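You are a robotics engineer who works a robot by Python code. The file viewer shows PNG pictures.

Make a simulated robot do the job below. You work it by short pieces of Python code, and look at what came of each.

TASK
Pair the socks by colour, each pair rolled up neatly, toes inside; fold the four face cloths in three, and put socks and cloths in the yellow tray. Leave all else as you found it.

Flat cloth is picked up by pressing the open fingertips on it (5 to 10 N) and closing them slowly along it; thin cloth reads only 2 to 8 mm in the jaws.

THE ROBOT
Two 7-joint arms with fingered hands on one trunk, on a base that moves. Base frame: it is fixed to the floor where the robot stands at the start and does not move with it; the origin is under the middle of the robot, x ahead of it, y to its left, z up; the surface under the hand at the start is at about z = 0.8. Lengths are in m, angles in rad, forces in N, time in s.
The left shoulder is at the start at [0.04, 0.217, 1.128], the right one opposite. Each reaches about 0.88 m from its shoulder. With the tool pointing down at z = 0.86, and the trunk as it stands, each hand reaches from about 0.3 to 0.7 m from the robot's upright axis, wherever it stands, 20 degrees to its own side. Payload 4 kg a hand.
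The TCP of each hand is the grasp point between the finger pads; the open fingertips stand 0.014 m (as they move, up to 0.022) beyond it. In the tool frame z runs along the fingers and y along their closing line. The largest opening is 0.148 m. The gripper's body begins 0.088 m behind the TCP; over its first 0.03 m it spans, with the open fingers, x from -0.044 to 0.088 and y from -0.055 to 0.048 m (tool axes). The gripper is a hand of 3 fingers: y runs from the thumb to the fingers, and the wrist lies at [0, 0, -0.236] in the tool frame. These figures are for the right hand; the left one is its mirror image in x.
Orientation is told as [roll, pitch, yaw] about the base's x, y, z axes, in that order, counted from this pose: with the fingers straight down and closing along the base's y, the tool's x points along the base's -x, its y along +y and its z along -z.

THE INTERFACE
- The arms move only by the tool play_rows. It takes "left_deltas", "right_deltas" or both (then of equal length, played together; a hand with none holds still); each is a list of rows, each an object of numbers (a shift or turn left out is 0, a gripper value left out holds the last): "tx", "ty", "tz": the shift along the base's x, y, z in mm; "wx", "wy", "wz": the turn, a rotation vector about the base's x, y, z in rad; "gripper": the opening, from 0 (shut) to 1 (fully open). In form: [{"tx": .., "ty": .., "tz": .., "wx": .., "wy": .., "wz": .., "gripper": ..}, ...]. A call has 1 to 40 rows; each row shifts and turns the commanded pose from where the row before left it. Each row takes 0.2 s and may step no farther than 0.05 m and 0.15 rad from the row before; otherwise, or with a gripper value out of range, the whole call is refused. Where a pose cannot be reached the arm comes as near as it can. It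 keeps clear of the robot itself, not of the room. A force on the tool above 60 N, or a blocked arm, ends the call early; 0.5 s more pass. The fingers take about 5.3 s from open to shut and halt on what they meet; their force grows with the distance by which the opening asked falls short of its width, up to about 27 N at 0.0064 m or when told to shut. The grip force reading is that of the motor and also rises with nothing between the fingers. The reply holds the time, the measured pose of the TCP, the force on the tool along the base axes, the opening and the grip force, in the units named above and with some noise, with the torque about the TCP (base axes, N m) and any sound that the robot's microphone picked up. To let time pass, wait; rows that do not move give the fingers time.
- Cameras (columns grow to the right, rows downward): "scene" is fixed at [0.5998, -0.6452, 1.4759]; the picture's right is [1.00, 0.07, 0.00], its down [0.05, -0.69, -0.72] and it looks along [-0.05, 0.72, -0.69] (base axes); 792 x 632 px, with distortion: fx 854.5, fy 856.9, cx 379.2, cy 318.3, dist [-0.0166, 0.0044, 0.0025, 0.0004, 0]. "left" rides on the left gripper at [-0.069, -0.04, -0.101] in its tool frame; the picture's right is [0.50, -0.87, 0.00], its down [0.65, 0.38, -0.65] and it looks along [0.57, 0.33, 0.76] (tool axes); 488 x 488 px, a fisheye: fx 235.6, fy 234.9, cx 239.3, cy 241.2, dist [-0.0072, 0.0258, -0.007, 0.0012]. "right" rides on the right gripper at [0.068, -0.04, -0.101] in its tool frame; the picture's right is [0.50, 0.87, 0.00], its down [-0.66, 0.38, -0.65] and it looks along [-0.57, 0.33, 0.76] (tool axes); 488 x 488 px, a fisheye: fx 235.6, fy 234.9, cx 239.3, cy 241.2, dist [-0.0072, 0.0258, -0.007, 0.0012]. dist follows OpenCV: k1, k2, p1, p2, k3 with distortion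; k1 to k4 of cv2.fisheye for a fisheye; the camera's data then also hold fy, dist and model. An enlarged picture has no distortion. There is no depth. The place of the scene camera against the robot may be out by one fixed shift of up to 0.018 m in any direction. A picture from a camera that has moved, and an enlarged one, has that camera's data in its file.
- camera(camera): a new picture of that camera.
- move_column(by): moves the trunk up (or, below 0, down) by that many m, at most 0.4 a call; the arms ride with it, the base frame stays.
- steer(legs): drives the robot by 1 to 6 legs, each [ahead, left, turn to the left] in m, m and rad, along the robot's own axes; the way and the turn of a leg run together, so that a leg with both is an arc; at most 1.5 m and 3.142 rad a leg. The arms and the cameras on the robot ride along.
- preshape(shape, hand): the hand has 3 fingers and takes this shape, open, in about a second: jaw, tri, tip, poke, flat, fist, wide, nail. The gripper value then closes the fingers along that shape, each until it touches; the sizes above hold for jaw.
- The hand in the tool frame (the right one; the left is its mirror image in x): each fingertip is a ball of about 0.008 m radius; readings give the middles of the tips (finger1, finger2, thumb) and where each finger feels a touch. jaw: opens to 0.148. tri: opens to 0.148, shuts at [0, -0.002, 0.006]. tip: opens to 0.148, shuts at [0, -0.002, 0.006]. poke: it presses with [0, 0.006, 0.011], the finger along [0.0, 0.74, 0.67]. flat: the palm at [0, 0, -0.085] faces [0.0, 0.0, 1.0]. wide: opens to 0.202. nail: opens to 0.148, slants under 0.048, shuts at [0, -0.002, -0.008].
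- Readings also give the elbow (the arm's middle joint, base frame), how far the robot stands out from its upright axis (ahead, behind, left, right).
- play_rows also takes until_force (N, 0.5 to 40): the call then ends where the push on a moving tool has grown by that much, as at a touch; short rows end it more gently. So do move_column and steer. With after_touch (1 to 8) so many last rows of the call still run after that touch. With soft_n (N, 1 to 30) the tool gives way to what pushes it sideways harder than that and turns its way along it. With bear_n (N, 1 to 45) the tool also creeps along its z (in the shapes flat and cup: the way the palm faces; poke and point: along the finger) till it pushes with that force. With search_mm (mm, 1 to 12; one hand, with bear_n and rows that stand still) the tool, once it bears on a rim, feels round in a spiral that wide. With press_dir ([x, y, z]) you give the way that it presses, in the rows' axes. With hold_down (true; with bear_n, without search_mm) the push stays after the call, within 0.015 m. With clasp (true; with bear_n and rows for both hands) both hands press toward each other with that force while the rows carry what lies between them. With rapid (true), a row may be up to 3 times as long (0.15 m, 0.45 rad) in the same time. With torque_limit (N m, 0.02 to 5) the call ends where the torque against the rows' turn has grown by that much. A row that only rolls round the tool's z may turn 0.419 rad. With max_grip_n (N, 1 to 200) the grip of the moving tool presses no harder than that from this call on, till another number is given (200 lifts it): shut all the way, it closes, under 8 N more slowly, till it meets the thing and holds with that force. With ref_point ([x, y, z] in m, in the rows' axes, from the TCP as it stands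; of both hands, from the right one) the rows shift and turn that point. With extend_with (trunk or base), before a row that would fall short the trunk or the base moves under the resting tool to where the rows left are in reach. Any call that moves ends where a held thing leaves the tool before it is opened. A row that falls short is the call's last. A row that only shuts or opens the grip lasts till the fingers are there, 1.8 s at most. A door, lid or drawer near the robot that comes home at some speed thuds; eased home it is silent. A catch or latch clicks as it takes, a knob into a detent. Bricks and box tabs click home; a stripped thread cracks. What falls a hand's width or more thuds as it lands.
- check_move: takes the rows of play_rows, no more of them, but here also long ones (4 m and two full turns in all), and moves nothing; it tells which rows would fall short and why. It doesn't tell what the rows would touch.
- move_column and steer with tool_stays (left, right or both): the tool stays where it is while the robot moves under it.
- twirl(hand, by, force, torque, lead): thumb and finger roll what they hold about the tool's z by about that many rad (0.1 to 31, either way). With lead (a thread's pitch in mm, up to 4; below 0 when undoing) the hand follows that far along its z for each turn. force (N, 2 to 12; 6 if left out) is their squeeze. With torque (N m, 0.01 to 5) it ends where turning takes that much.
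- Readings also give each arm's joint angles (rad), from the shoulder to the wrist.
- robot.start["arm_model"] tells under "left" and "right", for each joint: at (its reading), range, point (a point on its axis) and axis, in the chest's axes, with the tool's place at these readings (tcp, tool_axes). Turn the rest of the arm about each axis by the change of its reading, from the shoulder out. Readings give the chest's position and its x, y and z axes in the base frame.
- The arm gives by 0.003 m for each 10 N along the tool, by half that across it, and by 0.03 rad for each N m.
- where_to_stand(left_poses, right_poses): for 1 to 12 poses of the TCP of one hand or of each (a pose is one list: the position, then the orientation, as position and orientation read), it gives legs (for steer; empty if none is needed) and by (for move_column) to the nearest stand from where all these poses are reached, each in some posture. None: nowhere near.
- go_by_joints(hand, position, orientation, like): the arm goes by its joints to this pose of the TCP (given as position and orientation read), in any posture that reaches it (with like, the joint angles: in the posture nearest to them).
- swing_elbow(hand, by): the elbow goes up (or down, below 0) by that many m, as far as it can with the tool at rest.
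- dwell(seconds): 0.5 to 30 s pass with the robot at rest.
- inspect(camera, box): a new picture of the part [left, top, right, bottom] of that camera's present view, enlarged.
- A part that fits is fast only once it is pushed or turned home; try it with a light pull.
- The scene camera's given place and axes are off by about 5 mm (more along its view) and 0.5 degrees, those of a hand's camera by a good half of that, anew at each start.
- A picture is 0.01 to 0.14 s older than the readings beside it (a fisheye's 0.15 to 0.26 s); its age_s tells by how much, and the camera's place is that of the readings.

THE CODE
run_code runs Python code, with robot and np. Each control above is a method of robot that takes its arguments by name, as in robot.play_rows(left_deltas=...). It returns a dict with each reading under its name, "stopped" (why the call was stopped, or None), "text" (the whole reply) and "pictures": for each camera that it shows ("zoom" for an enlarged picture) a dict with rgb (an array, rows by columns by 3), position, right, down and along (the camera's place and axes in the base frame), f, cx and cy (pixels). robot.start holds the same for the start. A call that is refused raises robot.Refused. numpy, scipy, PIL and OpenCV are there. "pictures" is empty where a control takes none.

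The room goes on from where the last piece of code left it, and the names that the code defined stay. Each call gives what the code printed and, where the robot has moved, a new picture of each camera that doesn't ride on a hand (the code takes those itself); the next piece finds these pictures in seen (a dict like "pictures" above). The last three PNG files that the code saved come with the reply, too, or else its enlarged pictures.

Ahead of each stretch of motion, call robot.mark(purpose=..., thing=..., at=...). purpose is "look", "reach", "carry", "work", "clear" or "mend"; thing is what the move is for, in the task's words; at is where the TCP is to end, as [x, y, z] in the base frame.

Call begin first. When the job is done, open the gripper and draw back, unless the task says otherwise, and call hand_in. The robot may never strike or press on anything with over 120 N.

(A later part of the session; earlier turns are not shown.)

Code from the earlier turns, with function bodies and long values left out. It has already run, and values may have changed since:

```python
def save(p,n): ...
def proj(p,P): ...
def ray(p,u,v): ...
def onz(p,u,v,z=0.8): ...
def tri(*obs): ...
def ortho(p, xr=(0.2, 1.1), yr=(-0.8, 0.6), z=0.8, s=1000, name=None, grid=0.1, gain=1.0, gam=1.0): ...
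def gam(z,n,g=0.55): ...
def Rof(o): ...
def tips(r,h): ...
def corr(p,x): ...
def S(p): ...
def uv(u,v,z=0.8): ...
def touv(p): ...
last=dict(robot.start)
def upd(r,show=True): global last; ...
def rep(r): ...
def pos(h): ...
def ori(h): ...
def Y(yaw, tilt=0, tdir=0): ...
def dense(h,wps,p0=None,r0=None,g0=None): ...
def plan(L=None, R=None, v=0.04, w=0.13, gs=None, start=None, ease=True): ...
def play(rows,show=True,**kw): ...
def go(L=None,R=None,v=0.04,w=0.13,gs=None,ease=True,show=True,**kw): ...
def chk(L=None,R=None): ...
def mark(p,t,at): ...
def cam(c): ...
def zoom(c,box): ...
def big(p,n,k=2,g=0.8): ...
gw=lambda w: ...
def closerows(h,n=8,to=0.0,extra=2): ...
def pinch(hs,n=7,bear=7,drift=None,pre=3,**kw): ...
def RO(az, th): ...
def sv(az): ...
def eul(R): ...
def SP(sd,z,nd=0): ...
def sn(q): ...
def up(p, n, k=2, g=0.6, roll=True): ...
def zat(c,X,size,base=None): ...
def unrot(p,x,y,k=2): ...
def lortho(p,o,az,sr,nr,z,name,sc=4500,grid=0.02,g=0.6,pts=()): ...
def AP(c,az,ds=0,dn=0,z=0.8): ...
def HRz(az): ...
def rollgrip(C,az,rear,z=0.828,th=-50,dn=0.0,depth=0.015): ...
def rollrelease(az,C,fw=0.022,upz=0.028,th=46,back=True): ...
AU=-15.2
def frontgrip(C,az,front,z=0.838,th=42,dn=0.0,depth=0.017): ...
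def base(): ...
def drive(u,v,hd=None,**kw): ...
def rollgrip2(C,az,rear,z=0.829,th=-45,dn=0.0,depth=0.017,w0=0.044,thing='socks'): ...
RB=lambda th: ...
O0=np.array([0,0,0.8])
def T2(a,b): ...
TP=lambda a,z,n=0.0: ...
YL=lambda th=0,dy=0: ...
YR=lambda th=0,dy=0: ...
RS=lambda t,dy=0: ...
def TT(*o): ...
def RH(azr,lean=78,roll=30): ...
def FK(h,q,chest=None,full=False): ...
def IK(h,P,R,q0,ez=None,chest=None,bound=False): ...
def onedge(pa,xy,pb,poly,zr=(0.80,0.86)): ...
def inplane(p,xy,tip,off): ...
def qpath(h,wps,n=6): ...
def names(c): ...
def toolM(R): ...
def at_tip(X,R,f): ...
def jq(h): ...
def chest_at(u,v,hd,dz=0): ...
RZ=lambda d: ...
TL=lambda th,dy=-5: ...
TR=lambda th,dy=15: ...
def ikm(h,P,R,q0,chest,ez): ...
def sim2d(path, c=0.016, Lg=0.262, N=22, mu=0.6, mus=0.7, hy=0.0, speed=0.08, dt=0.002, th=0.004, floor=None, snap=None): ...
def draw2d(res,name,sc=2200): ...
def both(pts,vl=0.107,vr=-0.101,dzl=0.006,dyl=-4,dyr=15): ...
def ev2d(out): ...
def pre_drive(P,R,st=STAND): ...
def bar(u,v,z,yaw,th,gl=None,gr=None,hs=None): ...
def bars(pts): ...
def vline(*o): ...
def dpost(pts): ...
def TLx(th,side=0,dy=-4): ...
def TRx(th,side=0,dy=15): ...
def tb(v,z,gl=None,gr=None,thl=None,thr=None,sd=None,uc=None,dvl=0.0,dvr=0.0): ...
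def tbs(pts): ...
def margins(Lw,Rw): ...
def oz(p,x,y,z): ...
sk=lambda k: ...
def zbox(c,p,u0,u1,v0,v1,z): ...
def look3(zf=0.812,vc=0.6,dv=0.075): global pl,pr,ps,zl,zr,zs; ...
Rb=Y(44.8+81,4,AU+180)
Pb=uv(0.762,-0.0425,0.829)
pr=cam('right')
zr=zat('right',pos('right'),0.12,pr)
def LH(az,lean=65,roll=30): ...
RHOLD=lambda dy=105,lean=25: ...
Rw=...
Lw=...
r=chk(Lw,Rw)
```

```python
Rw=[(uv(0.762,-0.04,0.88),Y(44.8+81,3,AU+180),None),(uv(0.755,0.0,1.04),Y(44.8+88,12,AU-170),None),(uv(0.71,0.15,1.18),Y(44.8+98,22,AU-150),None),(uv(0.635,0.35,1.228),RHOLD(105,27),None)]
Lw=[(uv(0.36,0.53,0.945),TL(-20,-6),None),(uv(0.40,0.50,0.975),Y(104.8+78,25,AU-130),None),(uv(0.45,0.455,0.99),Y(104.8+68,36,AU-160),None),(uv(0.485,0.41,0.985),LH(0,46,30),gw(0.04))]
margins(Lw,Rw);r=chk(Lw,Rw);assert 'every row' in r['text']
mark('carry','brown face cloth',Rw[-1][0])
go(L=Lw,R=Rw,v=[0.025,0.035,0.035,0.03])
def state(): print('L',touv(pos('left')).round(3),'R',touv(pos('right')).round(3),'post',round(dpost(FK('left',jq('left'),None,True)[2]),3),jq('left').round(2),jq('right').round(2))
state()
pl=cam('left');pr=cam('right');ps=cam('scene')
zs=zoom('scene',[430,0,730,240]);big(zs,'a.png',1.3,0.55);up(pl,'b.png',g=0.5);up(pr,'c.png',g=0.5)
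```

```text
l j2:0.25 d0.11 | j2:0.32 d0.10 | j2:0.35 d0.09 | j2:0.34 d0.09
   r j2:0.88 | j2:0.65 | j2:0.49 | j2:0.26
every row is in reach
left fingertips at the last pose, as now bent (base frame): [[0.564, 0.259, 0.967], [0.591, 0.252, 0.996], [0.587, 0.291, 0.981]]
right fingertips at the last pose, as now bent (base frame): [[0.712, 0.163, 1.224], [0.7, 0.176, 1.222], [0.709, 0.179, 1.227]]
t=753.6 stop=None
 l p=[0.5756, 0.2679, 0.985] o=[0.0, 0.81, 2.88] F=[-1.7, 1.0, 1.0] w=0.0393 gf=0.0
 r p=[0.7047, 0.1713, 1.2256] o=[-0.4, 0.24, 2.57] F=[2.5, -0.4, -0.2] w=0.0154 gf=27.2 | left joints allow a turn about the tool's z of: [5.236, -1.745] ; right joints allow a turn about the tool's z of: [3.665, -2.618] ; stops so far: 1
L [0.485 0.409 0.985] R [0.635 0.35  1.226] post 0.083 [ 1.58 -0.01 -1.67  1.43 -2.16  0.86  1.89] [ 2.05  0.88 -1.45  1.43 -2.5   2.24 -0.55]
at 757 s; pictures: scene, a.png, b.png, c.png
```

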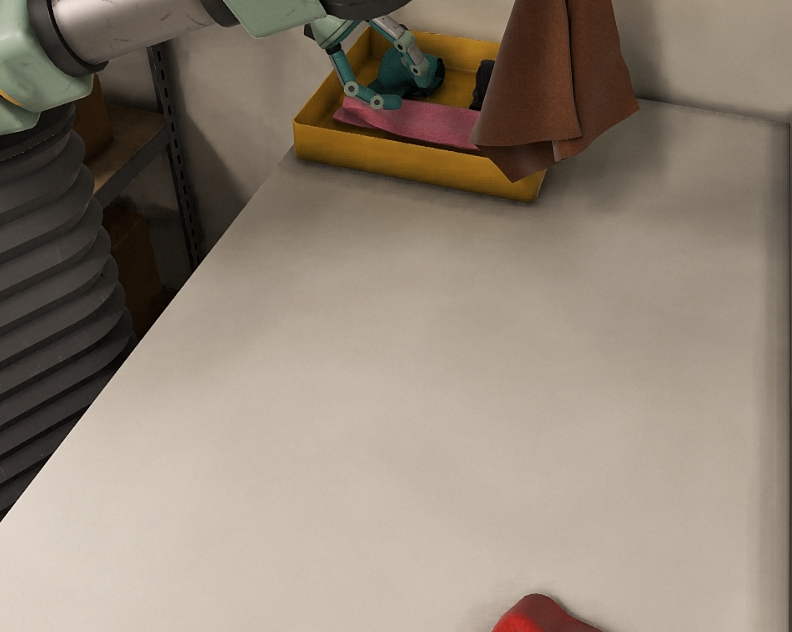

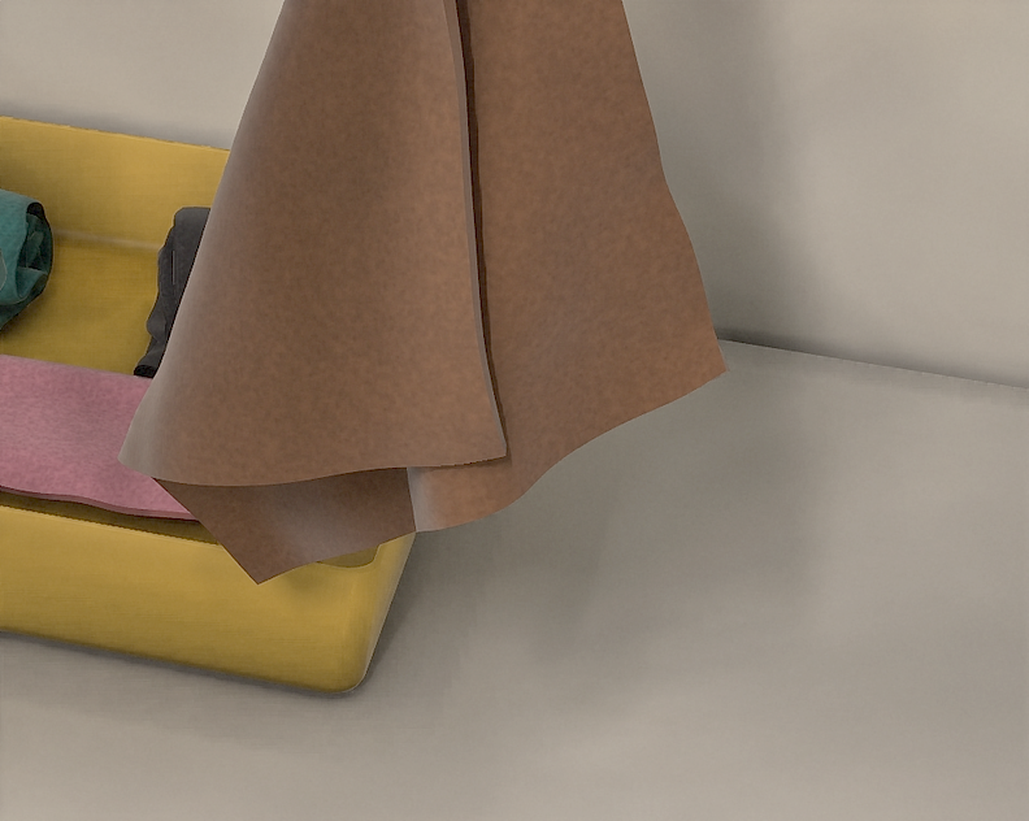

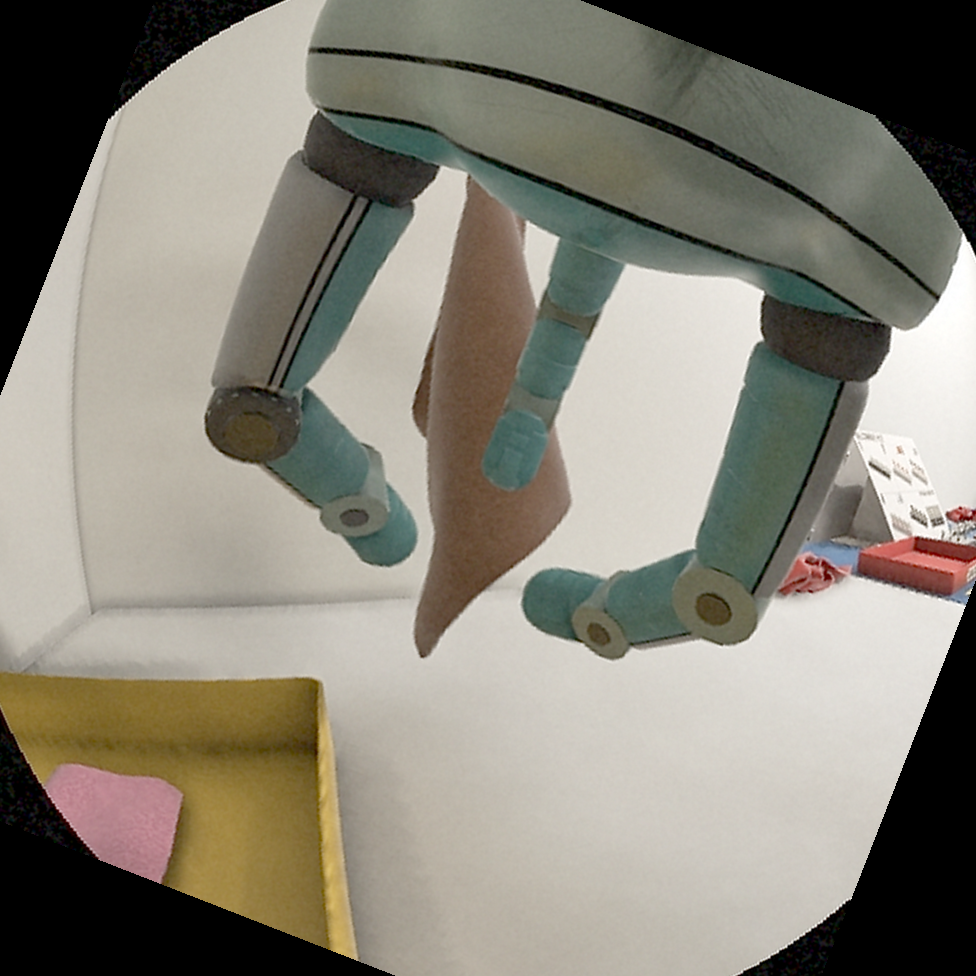

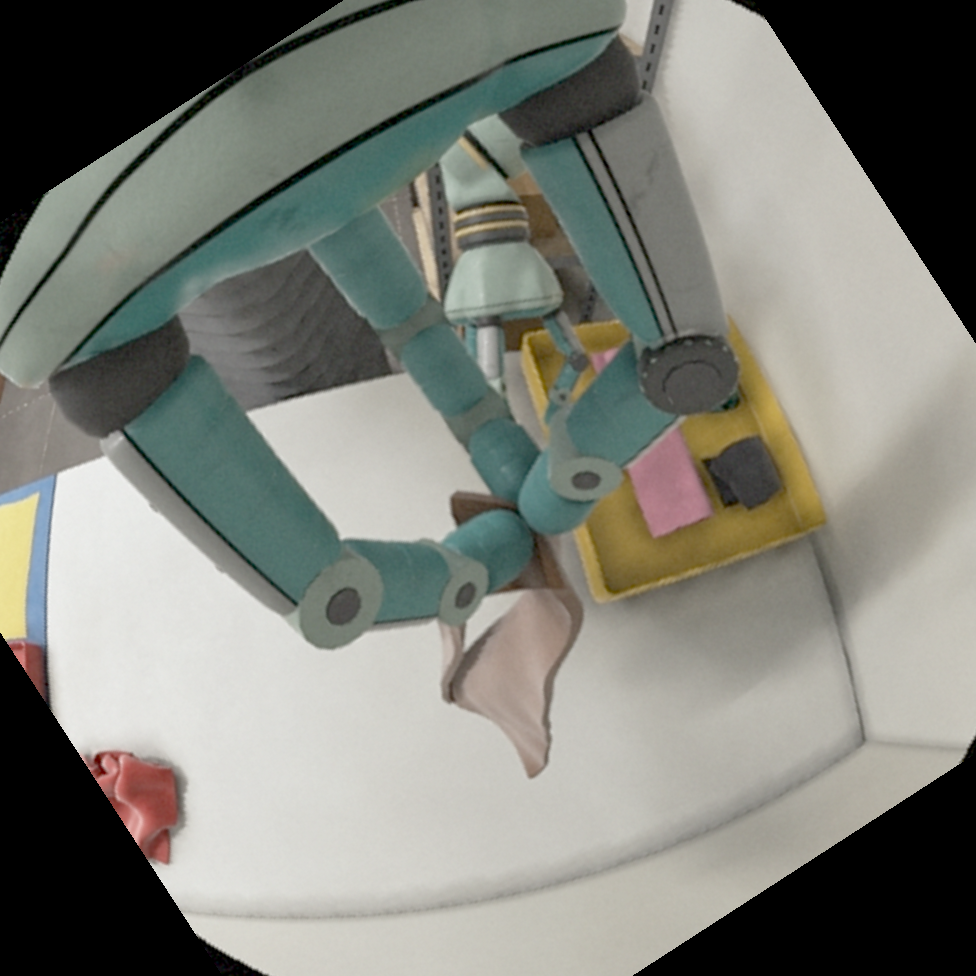

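```python
zr=zat('right',uv(0.66,0.33,1.0),0.22,pr);up(zr,'a.png',g=0.5)
zl=zat('left',uv(0.62,0.35,0.99),0.25,pl);up(zl,'b.png',g=0.5)
B_=TT((zs,507/1.3,455/1.3),(pr,452,702));C_=TT((zs,728/1.3,372/1.3),(pr,532,777));D_=TT((zs,258/1.3,583/1.3),(pl,423,657))
```

```text
[0.6979 0.303  1.0165] [0. 0.] d 0.24
[0.757  0.3423 1.0335] [0.0022 0.0022] d 0.284
[0.6096 0.4073 0.8847] [0.0019 0.0019] d 0.16
at 760 s; pictures: a.png, b.png
```

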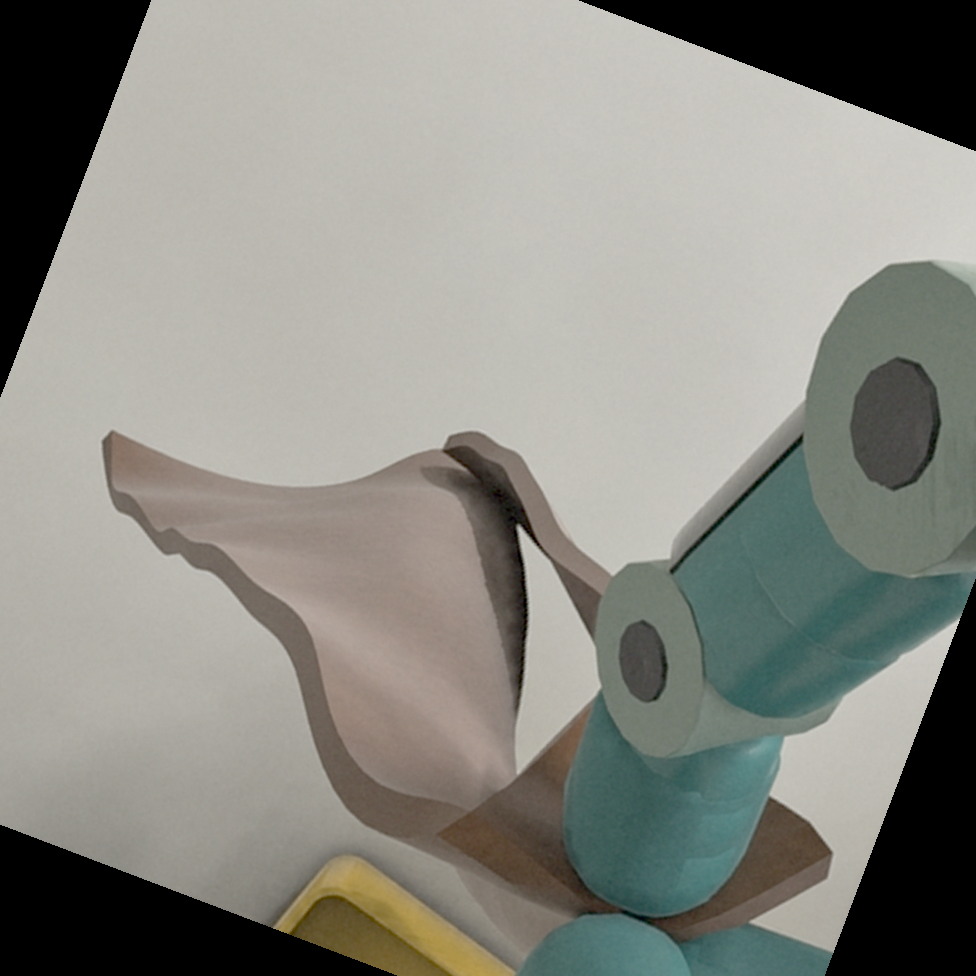

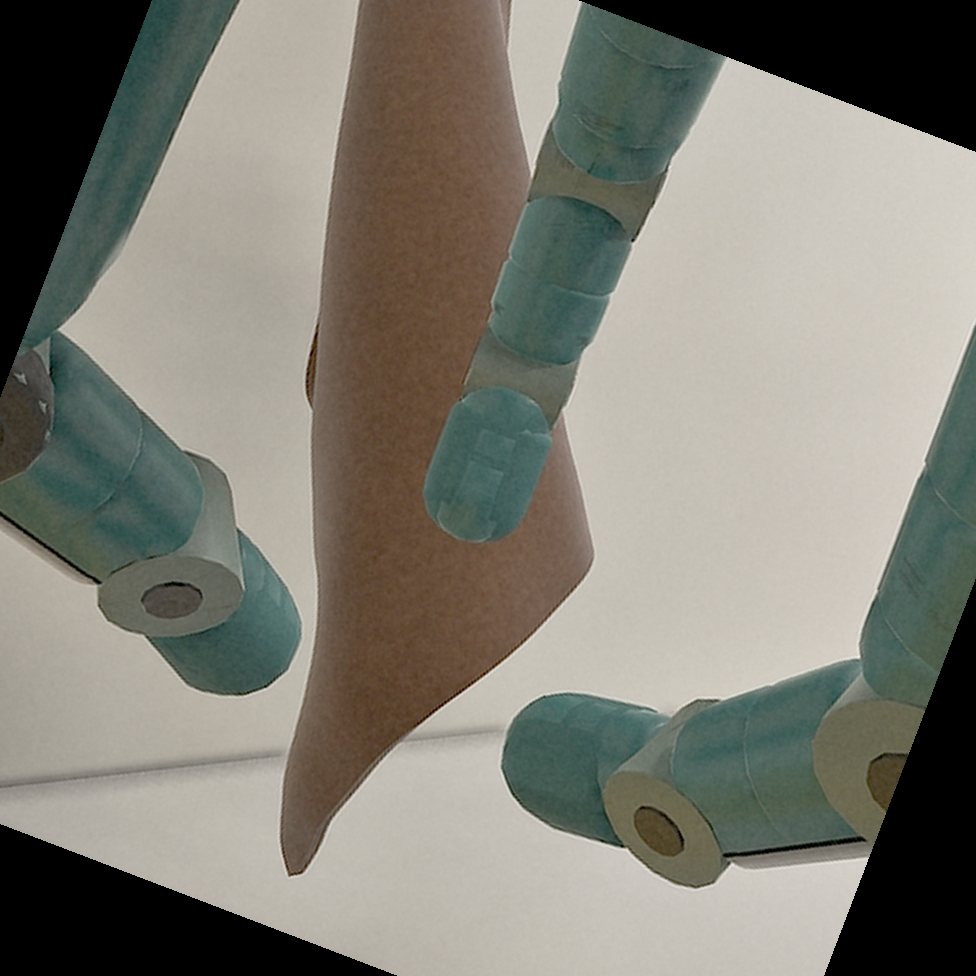

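```python
for az,ln,P_ in[(0,62,(0.575,0.40,1.04)),(-15,62,(0.575,0.39,1.04)),(-15,55,(0.575,0.39,1.04)),(-25,55,(0.575,0.38,1.04))]:
    print(az,ln,end=' ');margins([(uv(*P_),LH(az,ln),None)],None)
Rw=[(uv(0.65,0.335,1.226),RHOLD(170,24),None),(uv(0.66,0.315,1.222),RHOLD(238,22),None)]
margins(None,Rw);r=chk(None,Rw);assert 'every row' in r['text']
mark('work','brown face cloth',Rw[-1][0])
go(R=Rw,w=0.14)
upd(robot.dwell(seconds=0.8),False)
state()
pl=cam('left');pr=cam('right');ps=cam('scene')
zs=zoom('scene',[400,0,700,240]);big(zs,'a.png',1.3,0.55);zl=zat('left',uv(0.6,0.38,1.02),0.25,pl);up(zl,'b.png',g=0.5);up(pr,'c.png',g=0.5)
```

```text
0 62    l j2:0.20 d0.12
-15 62    l j2:0.19 d0.13
-15 55    l j2:0.14 d0.14
-25 55    l j2:0.08 d0.15
   r j3:0.41 | j7:0.22
every row is in reach
right fingertips at the last pose, as now bent (base frame): [[0.723, 0.143, 1.222], [0.721, 0.125, 1.22], [0.712, 0.13, 1.217]]
t=764.0 stop=None
 l p=[0.5756, 0.2684, 0.9847] o=[0.0, 0.8, 2.88] F=[-1.6, 1.2, 0.9] w=0.0393 gf=0.0
 r p=[0.7197, 0.1312, 1.2222] o=[0.37, 0.1, -1.33] F=[2.1, 0.3, 0.7] w=0.0146 gf=27.5 | right joints allow a turn about the tool's z of: [6.283, -0.175] ; stops so far: 1
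L [0.485 0.41  0.985] R [0.66  0.315 1.222] post 0.083 [ 1.58 -0.01 -1.67  1.42 -2.15  0.86  1.89] [ 2.29  0.92 -1.85  1.35 -2.17  2.05 -2.86]
at 767 s; pictures: scene, a.png, b.png, c.png
```

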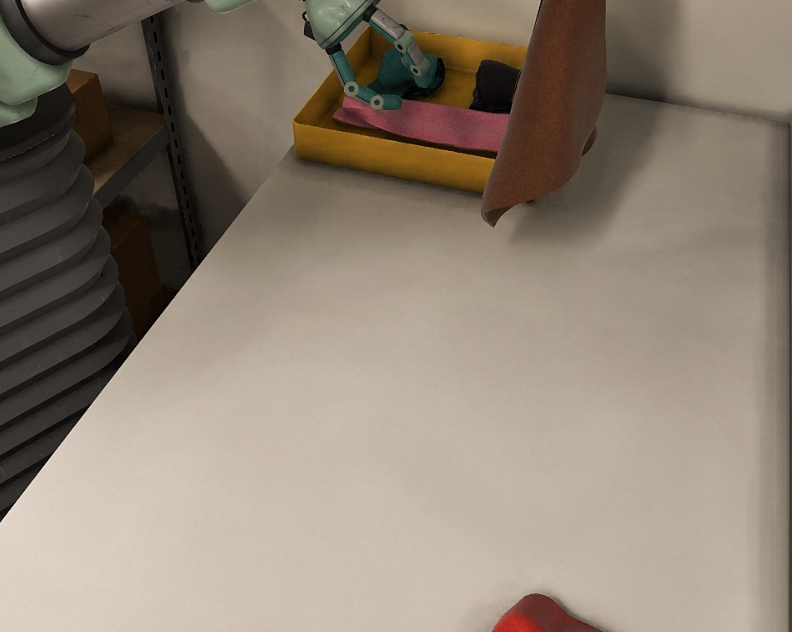

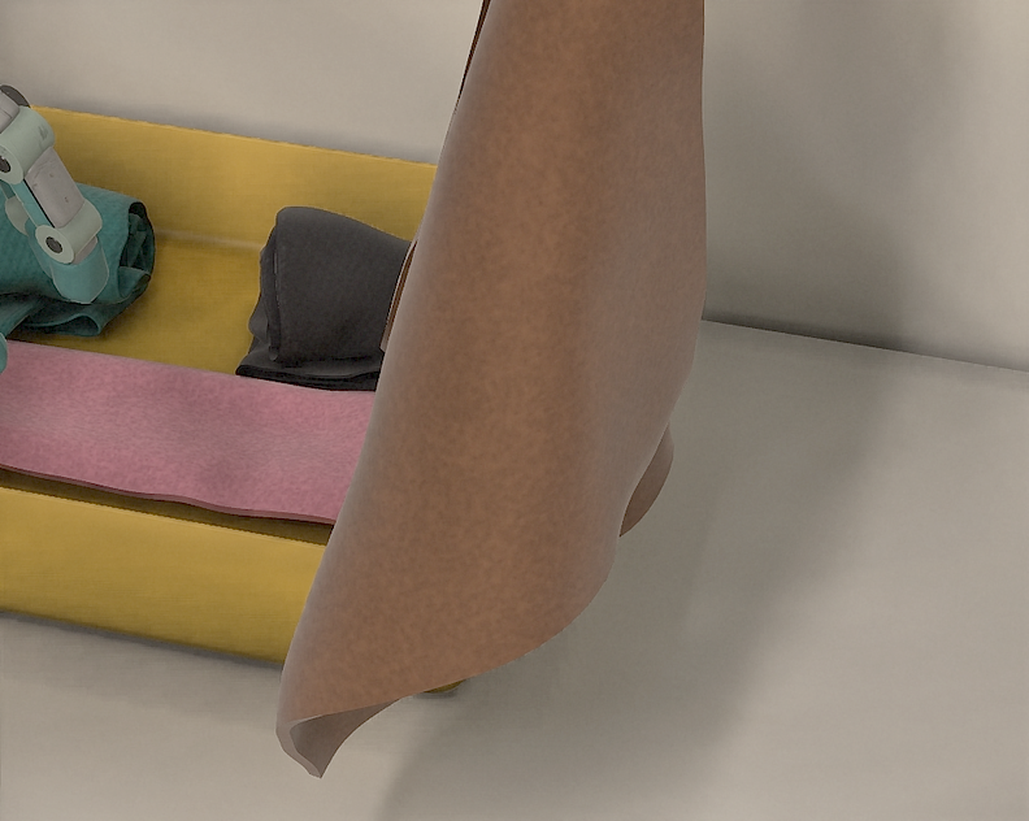

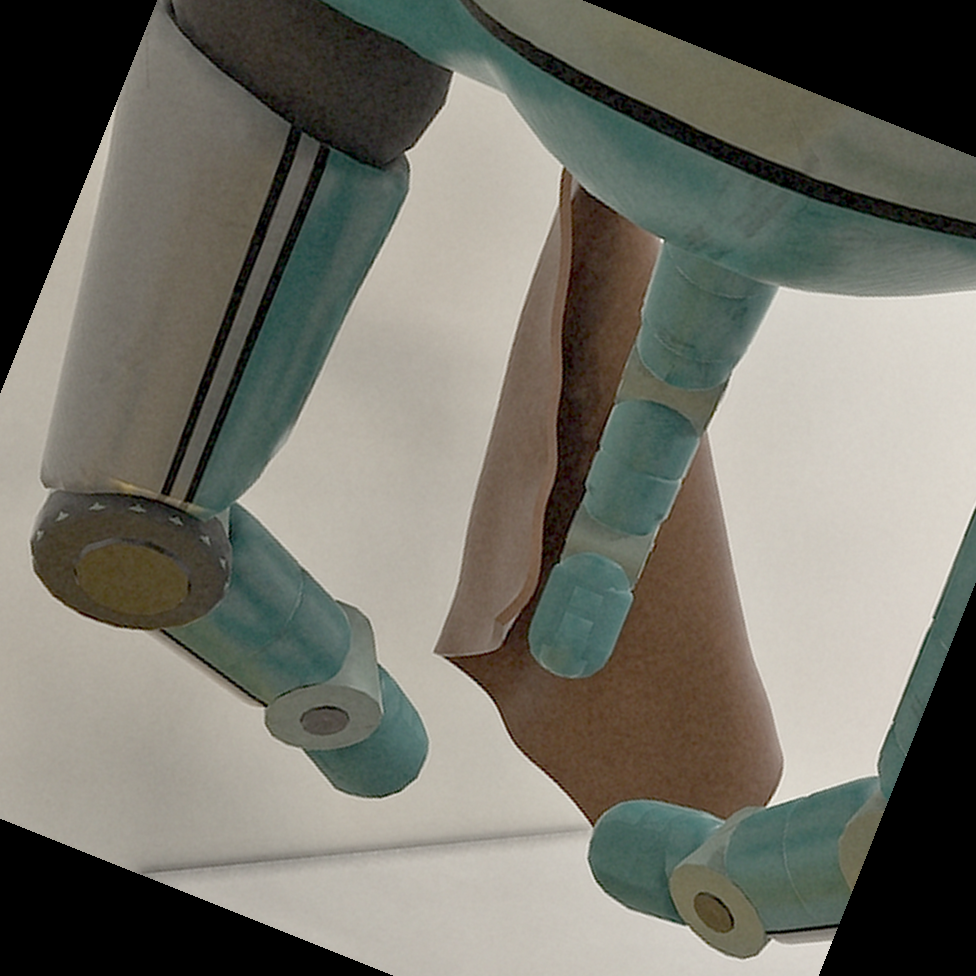

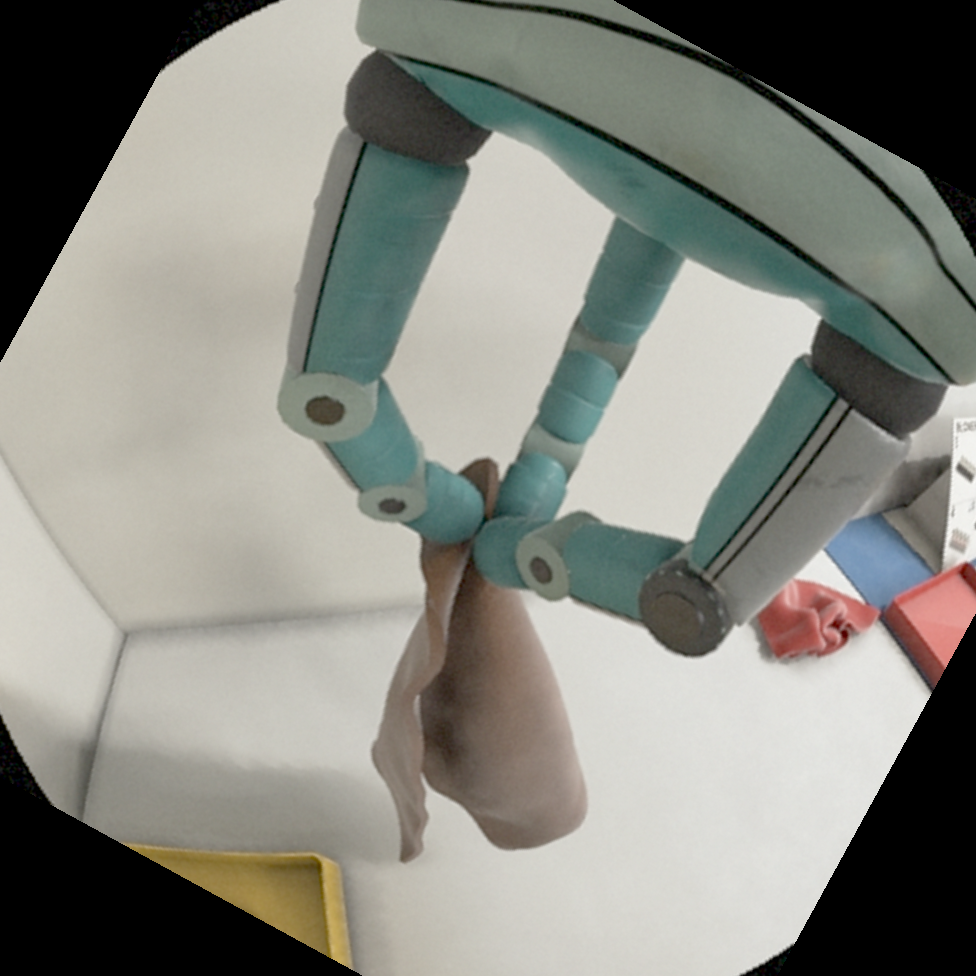

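```python
zr=zat('right',uv(0.63,0.35,1.0),0.2,pr);up(zr,'a.png',g=0.5)
zl2=zat('left',uv(0.62,0.365,1.0),0.11,pl);up(zl2,'b.png',g=0.45)
C_=TT((zs,381/1.3,350/1.3),(pr,405,861),(zl,497,645))
F_=TT((pr,372,750),(zl,435,653))
D_=TT((zs,321/1.3,777/1.3),(pr,515,849))
```

```text
[0.6107 0.3796 0.9923] [0.0039 0.0047 0.0022] d 0.13
[0.6916 0.3896 0.9828] [0.001 0.001] d 0.208
[0.6197 0.3001 0.8793] [0.0025 0.0025] d 0.203
at 767 s; pictures: a.png, b.png
```

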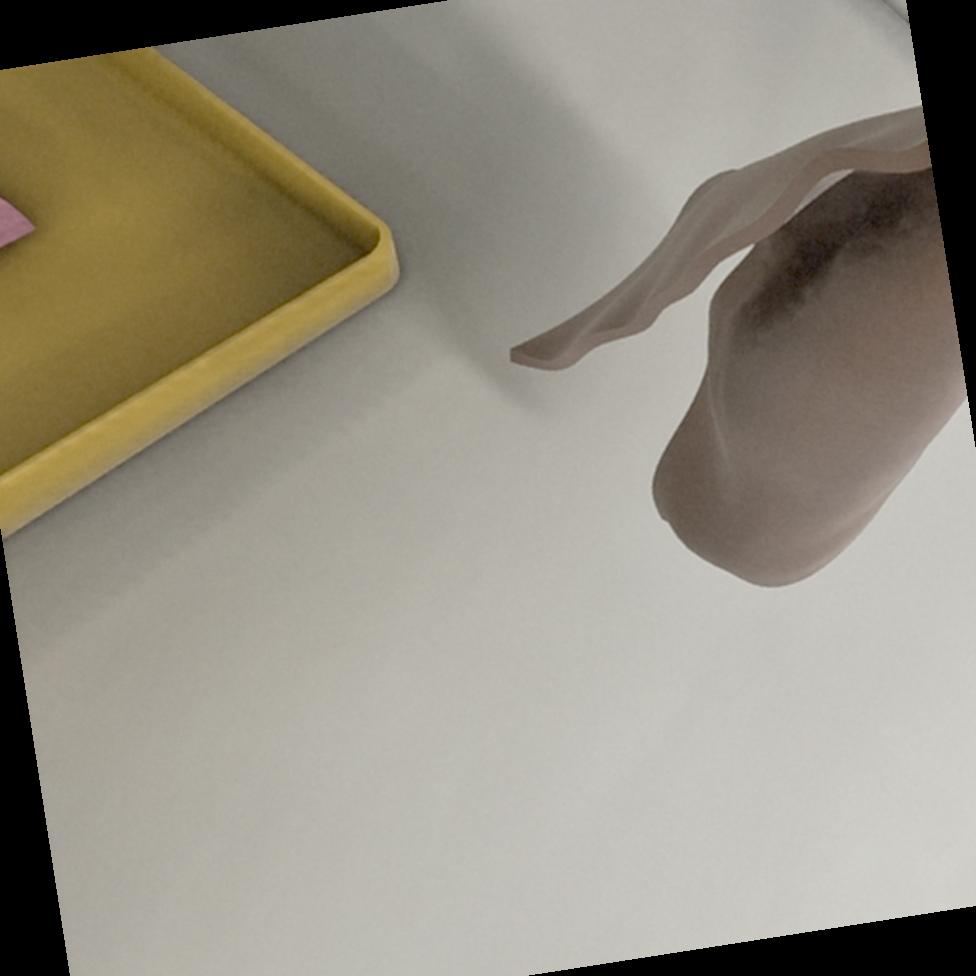

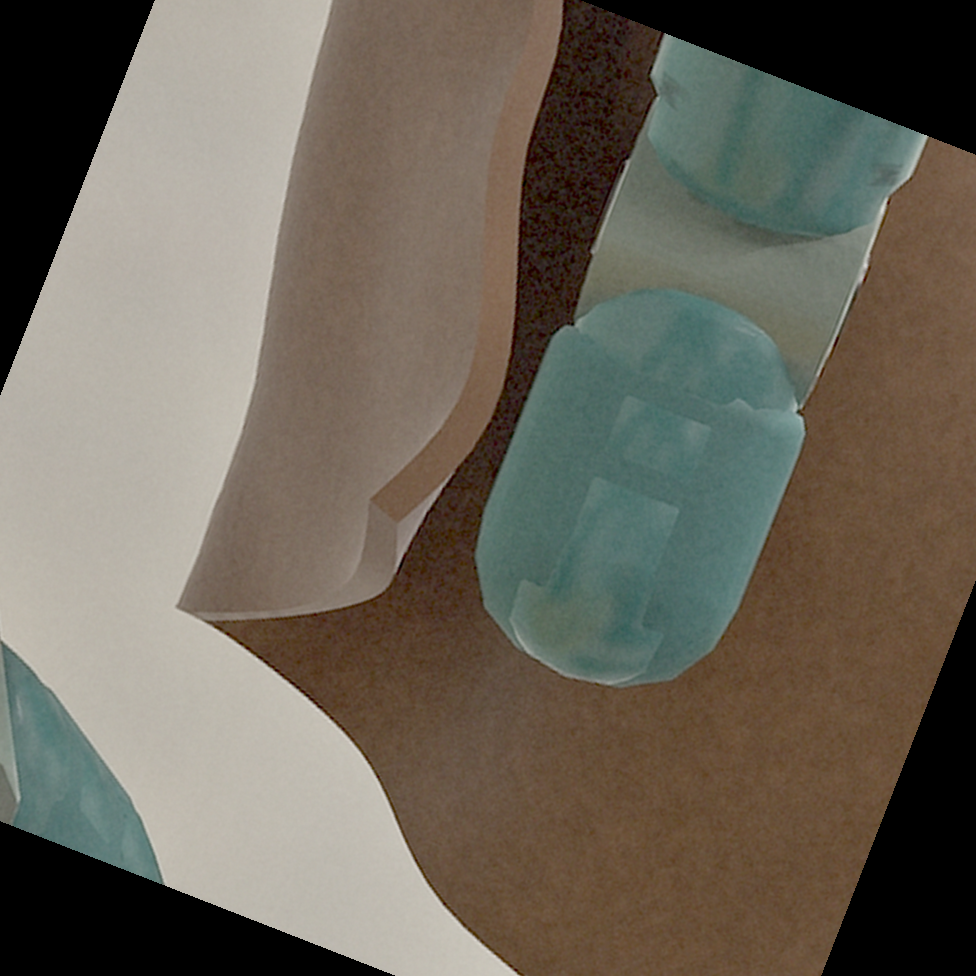

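```python
C_=TT((zr,511,355),(zl2,384,510))
E_=TT((zr,565,364),(zl2,475,410));E2=TT((zr,645,323),(zl2,503,190))
```

```text
[0.6097 0.3801 0.9989] [0.0008 0.0008] d 0.129
[0.6144 0.3671 1.01  ] [0.0017 0.0017] d 0.139
[0.6292 0.3585 1.0365] [0.002 0.002] d 0.162
at 767 s; pictures: none, as the robot has not moved
```

```python
sh=uv(-0.055,0.028,0)-uv(0,0,0)
Rw=[(pos('right')+sh,None,None)];Lw=[(uv(0.522,0.396,1.034),LH(0,68,30),None)]
margins(Lw,Rw);margins([(uv(0.578,0.396,1.016),LH(0,68,30),None)],None);r=chk(Lw,Rw);assert 'every row' in r['text']
mark('reach','brown face cloth',Lw[-1][0])
go(L=Lw,R=Rw,v=0.012,w=0.07)
upd(robot.dwell(seconds=0.5),False)
state()
pl=cam('left');pr=cam('right');ps=cam('scene')
zs=zoom('scene',[380,0,620,192]);big(zs,'a.png',1.3,0.55);zl=zat('left',uv(0.56,0.40,1.015),0.11,pl);up(zl,'b.png',g=0.5);zr=zat('right',uv(0.56,0.39,1.01),0.16,pr);up(zr,'c.png',g=0.5)
print([touv(t).round(3) for t in tips(last,'left')])
```

```text
l j5:0.21 d0.08
Traceback (most recent call last):
  File "code213", line 3, in <module>
    margins(Lw,Rw);margins([(uv(0.578,0.396,1.016),LH(0,68,30),None)],None);r=chk(Lw,Rw);assert 'every row' in r['text']
    ~~~~~~~^^^^^^^
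  File "code195", line 15, in margins
    q,e,pts,mg=ikm(h,P_,R_,q,ch,ch[0][2]+0.02+0.45*(P_[2]-0.83))
               ~~~^^^^^^^^^^^^^^^^^^^^^^^^^^^^^^^^^^^^^^^^^^^^^^
  File "code177", line 11, in ikm
    M=toolM(R);rg=RG[h]
  File "code174", line 1, in toolM
    def toolM(R): return R.as_matrix()@np.diag([-1.,1.,-1.])
                         ^^^^^^^^^^^
AttributeError: 'NoneType' object has no attribute 'as_matrix'
at 767 s; pictures: none, as the robot has not moved
```

```python
sh=uv(-0.043,0.028,0)-uv(0,0,0)
Rw=[(pos('right')+sh,ori('right'),None)];Lw=[(uv(0.535,0.396,1.035),LH(0,65,30),None)]
margins(Lw,Rw);margins([(uv(0.59,0.396,1.016),LH(0,67,30),None)],None);r=chk(Lw,Rw);assert 'every row' in r['text']
mark('reach','brown face cloth',Lw[-1][0])
go(L=Lw,R=Rw,v=0.012,w=0.07)
upd(robot.dwell(seconds=0.5),False)
state()
pl=cam('left');pr=cam('right');ps=cam('scene')
zs=zoom('scene',[380,0,620,192]);big(zs,'a.png',1.3,0.55);zl=zat('left',uv(0.57,0.40,1.015),0.11,pl);up(zl,'b.png',g=0.5);zr=zat('right',uv(0.57,0.39,1.01),0.16,pr);up(zr,'c.png',g=0.5)
print([touv(t).round(3) for t in tips(last,'left')])
```

```text
l j5:0.32 d0.09
   r j7:0.36
   l j2:0.17 d0.13
every row is in reach
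left fingertips at the last pose, as now bent (base frame): [[0.612, 0.23, 1.011], [0.632, 0.224, 1.055], [0.633, 0.266, 1.033]]
right fingertips at the last pose, as now bent (base frame): [[0.693, 0.176, 1.222], [0.685, 0.16, 1.219], [0.679, 0.168, 1.217]]
t=769.3 stop=None
 l p=[0.6208, 0.241, 1.0354] o=[-0.01, 1.13, 2.87] F=[-1.8, 1.2, 0.3] w=0.0393 gf=0.1
 r p=[0.6851, 0.1698, 1.2219] o=[0.37, 0.1, -1.34] F=[2.0, -0.8, 0.3] w=0.0146 gf=26.8 | left joints allow a turn about the tool's z of: [6.109, -1.745] ; right joints allow a turn about the tool's z of: [6.109, -0.349] ; stops so far: 1
L [0.536 0.396 1.035] R [0.617 0.344 1.222] post 0.09 [ 1.46 -0.04 -1.53  1.42 -2.53  0.69  2.14] [ 2.27  0.85 -1.82  1.42 -2.15  2.05 -2.73]
[array([0.532, 0.381, 1.011]), array([0.551, 0.382, 1.055]), array([0.542, 0.422, 1.033])]
at 773 s; pictures: scene, a.png, b.png, c.png
```

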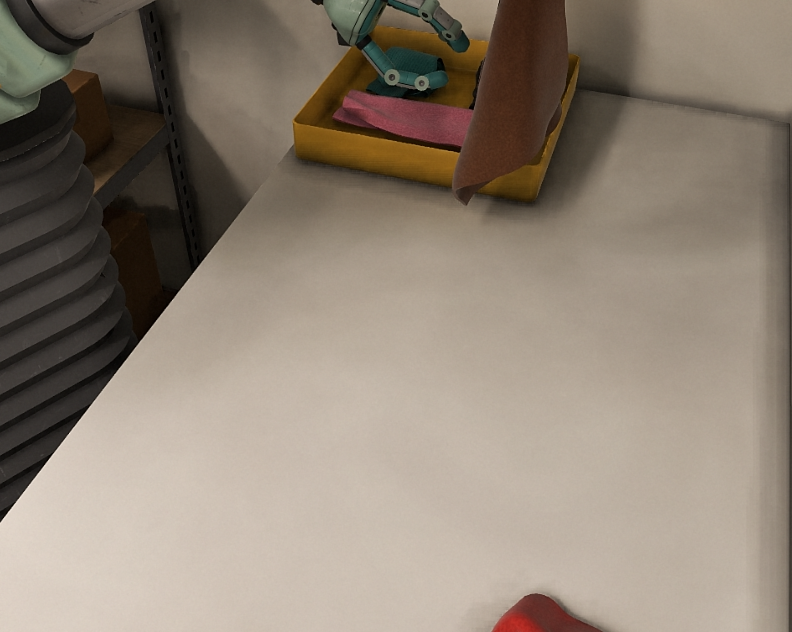

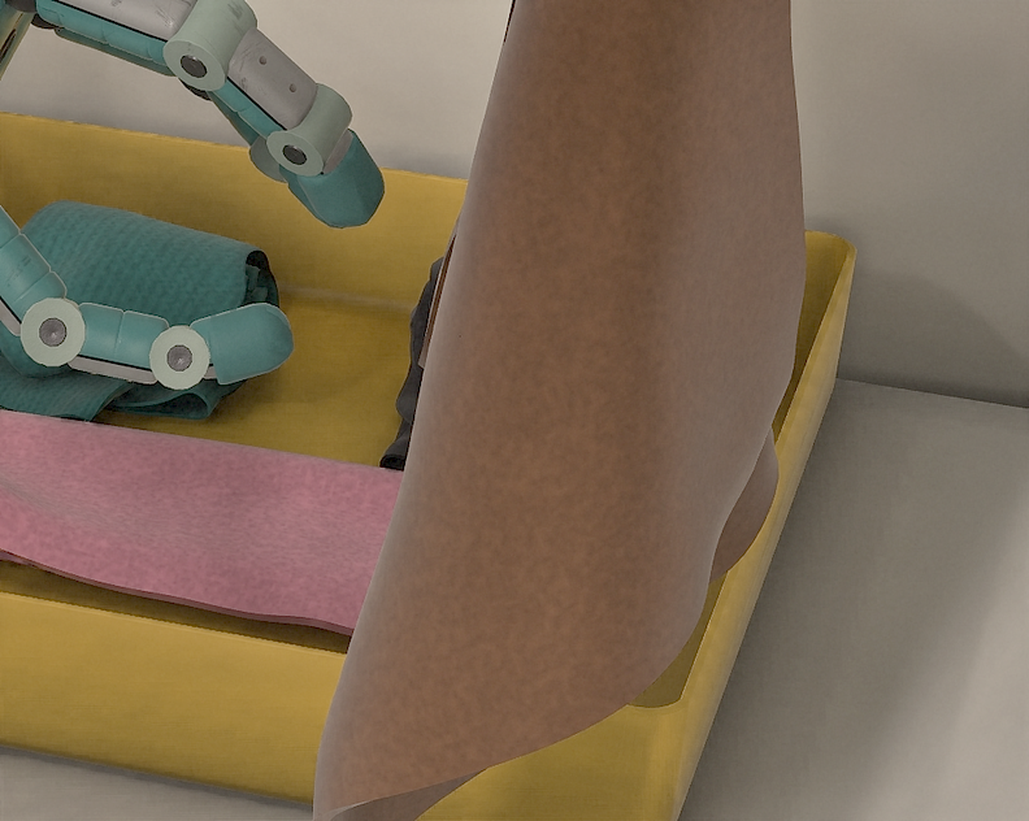

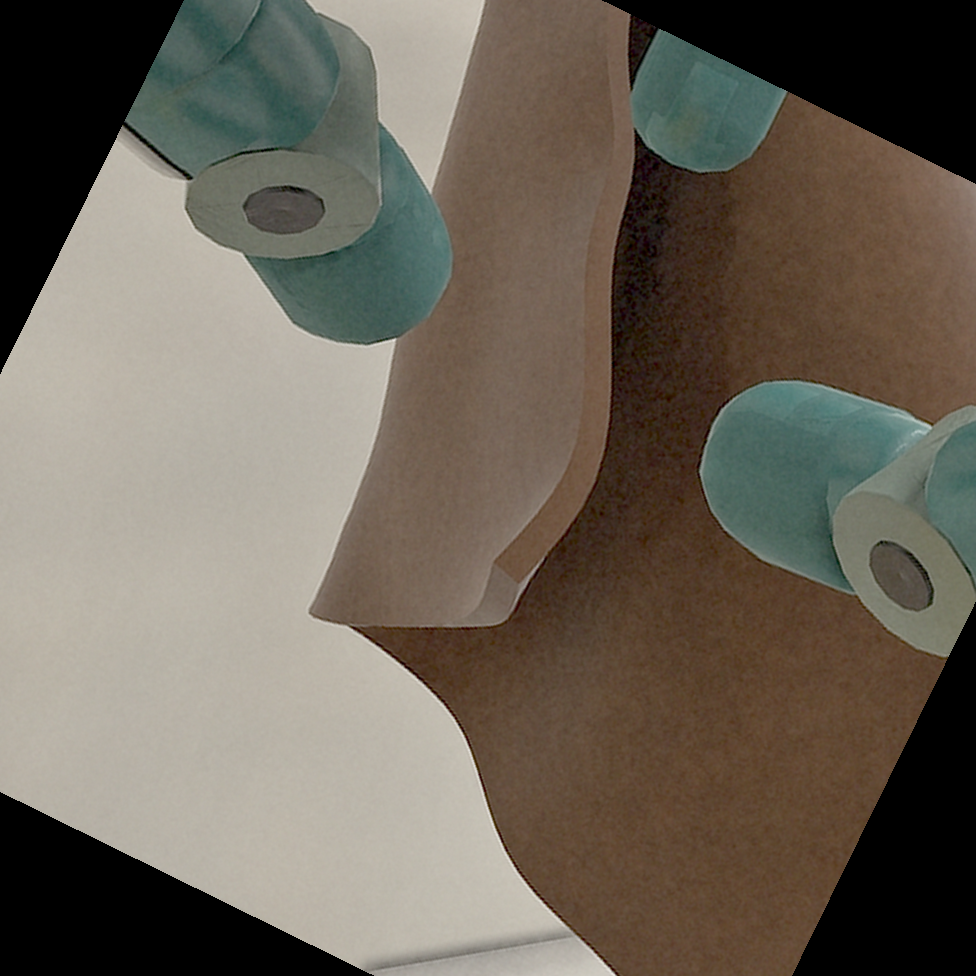

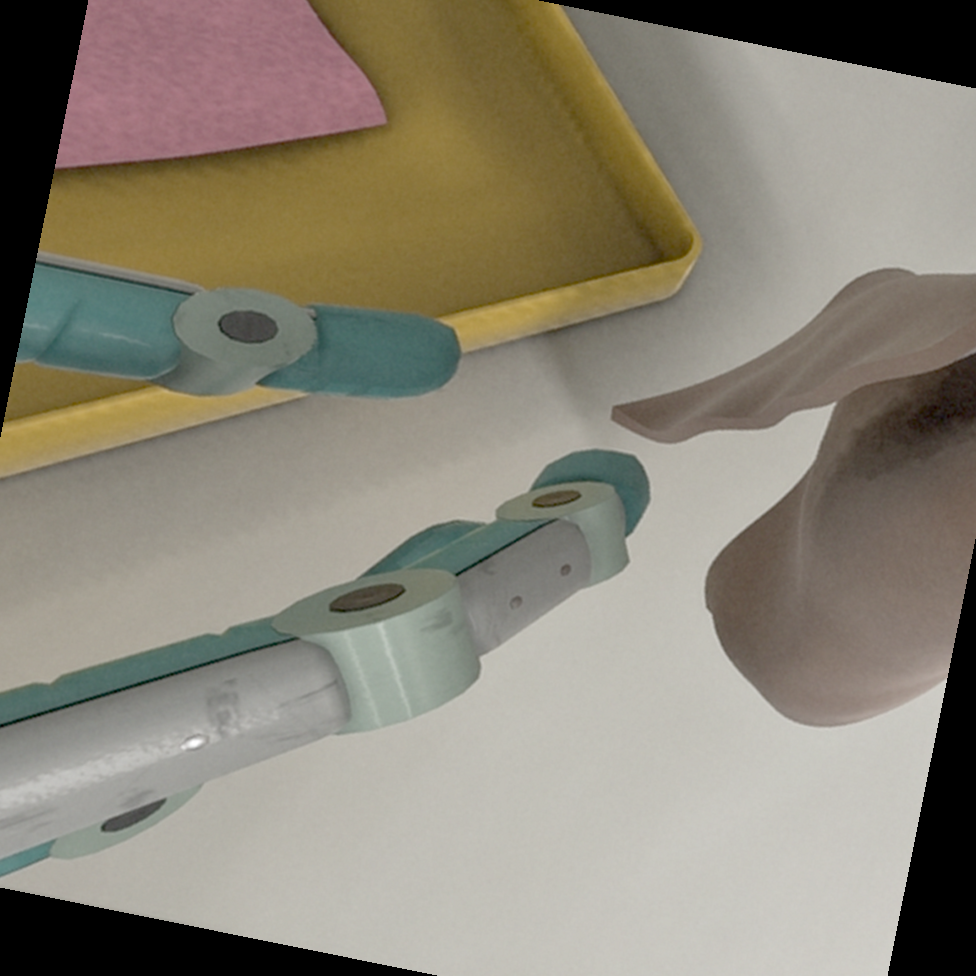

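```python
C_=TT((zr,612,411),(zl,506,573))
E_=TT((zr,668,439),(zl,580,478));E2=TT((zr,765,422),(zl,598,290))
```

```text
[0.5646 0.4016 0.9985] [0.0006 0.0006] d 0.047
[0.5701 0.3894 1.009 ] [0.0018 0.0018] d 0.044
[0.5848 0.3822 1.0355] [0.0018 0.0018] d 0.051
at 773 s; pictures: none, as the robot has not moved
```

```python
Lw=[(uv(0.55,0.383,1.028),LH(0,66,30),None),(uv(0.588,0.383,1.016),LH(0,67,30),None)]
r=chk(Lw,None);assert 'every row' in r['text']
mark('reach','brown face cloth',Lw[-1][0])
rows=plan(L=Lw,v=0.012,w=0.07);rows['left_deltas']+=closerows('left',6,extra=2)
play(rows)
state()
pl=cam('left');pr=cam('right')
zl=zat('left',pos('left'),0.11,pl);up(zl,'b.png',g=0.5);zr=zat('right',pos('left'),0.16,pr);up(zr,'c.png',g=0.5)
print([touv(t).round(3) for t in tips(last,'left')])
```

```text
every row is in reach
left fingertips at the last pose, as now bent (base frame): [[0.661, 0.203, 0.992], [0.679, 0.198, 1.036], [0.68, 0.24, 1.014]]
t=777.1 stop=None
 l p=[0.6684, 0.2157, 1.0164] o=[0.01, 1.17, 2.88] F=[-2.2, 1.2, 1.0] w=0.0188 gf=27.1
 r p=[0.6853, 0.1698, 1.2217] o=[0.37, 0.1, -1.34] F=[2.0, 0.1, 0.1] w=0.0146 gf=27.1 | left joints allow a turn about the tool's z of: [6.109, -1.745] ; stops so far: 1
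L [0.588 0.383 1.016] R [0.617 0.344 1.222] post 0.124 [ 1.41 -0.19 -1.55  1.16 -2.46  0.55  2.08] [ 2.27  0.85 -1.82  1.43 -2.16  2.05 -2.73]
[array([0.588, 0.379, 1.013]), array([0.592, 0.38 , 1.022]), array([0.591, 0.394, 1.016])]
at 778 s; pictures: scene, b.png, c.png
```

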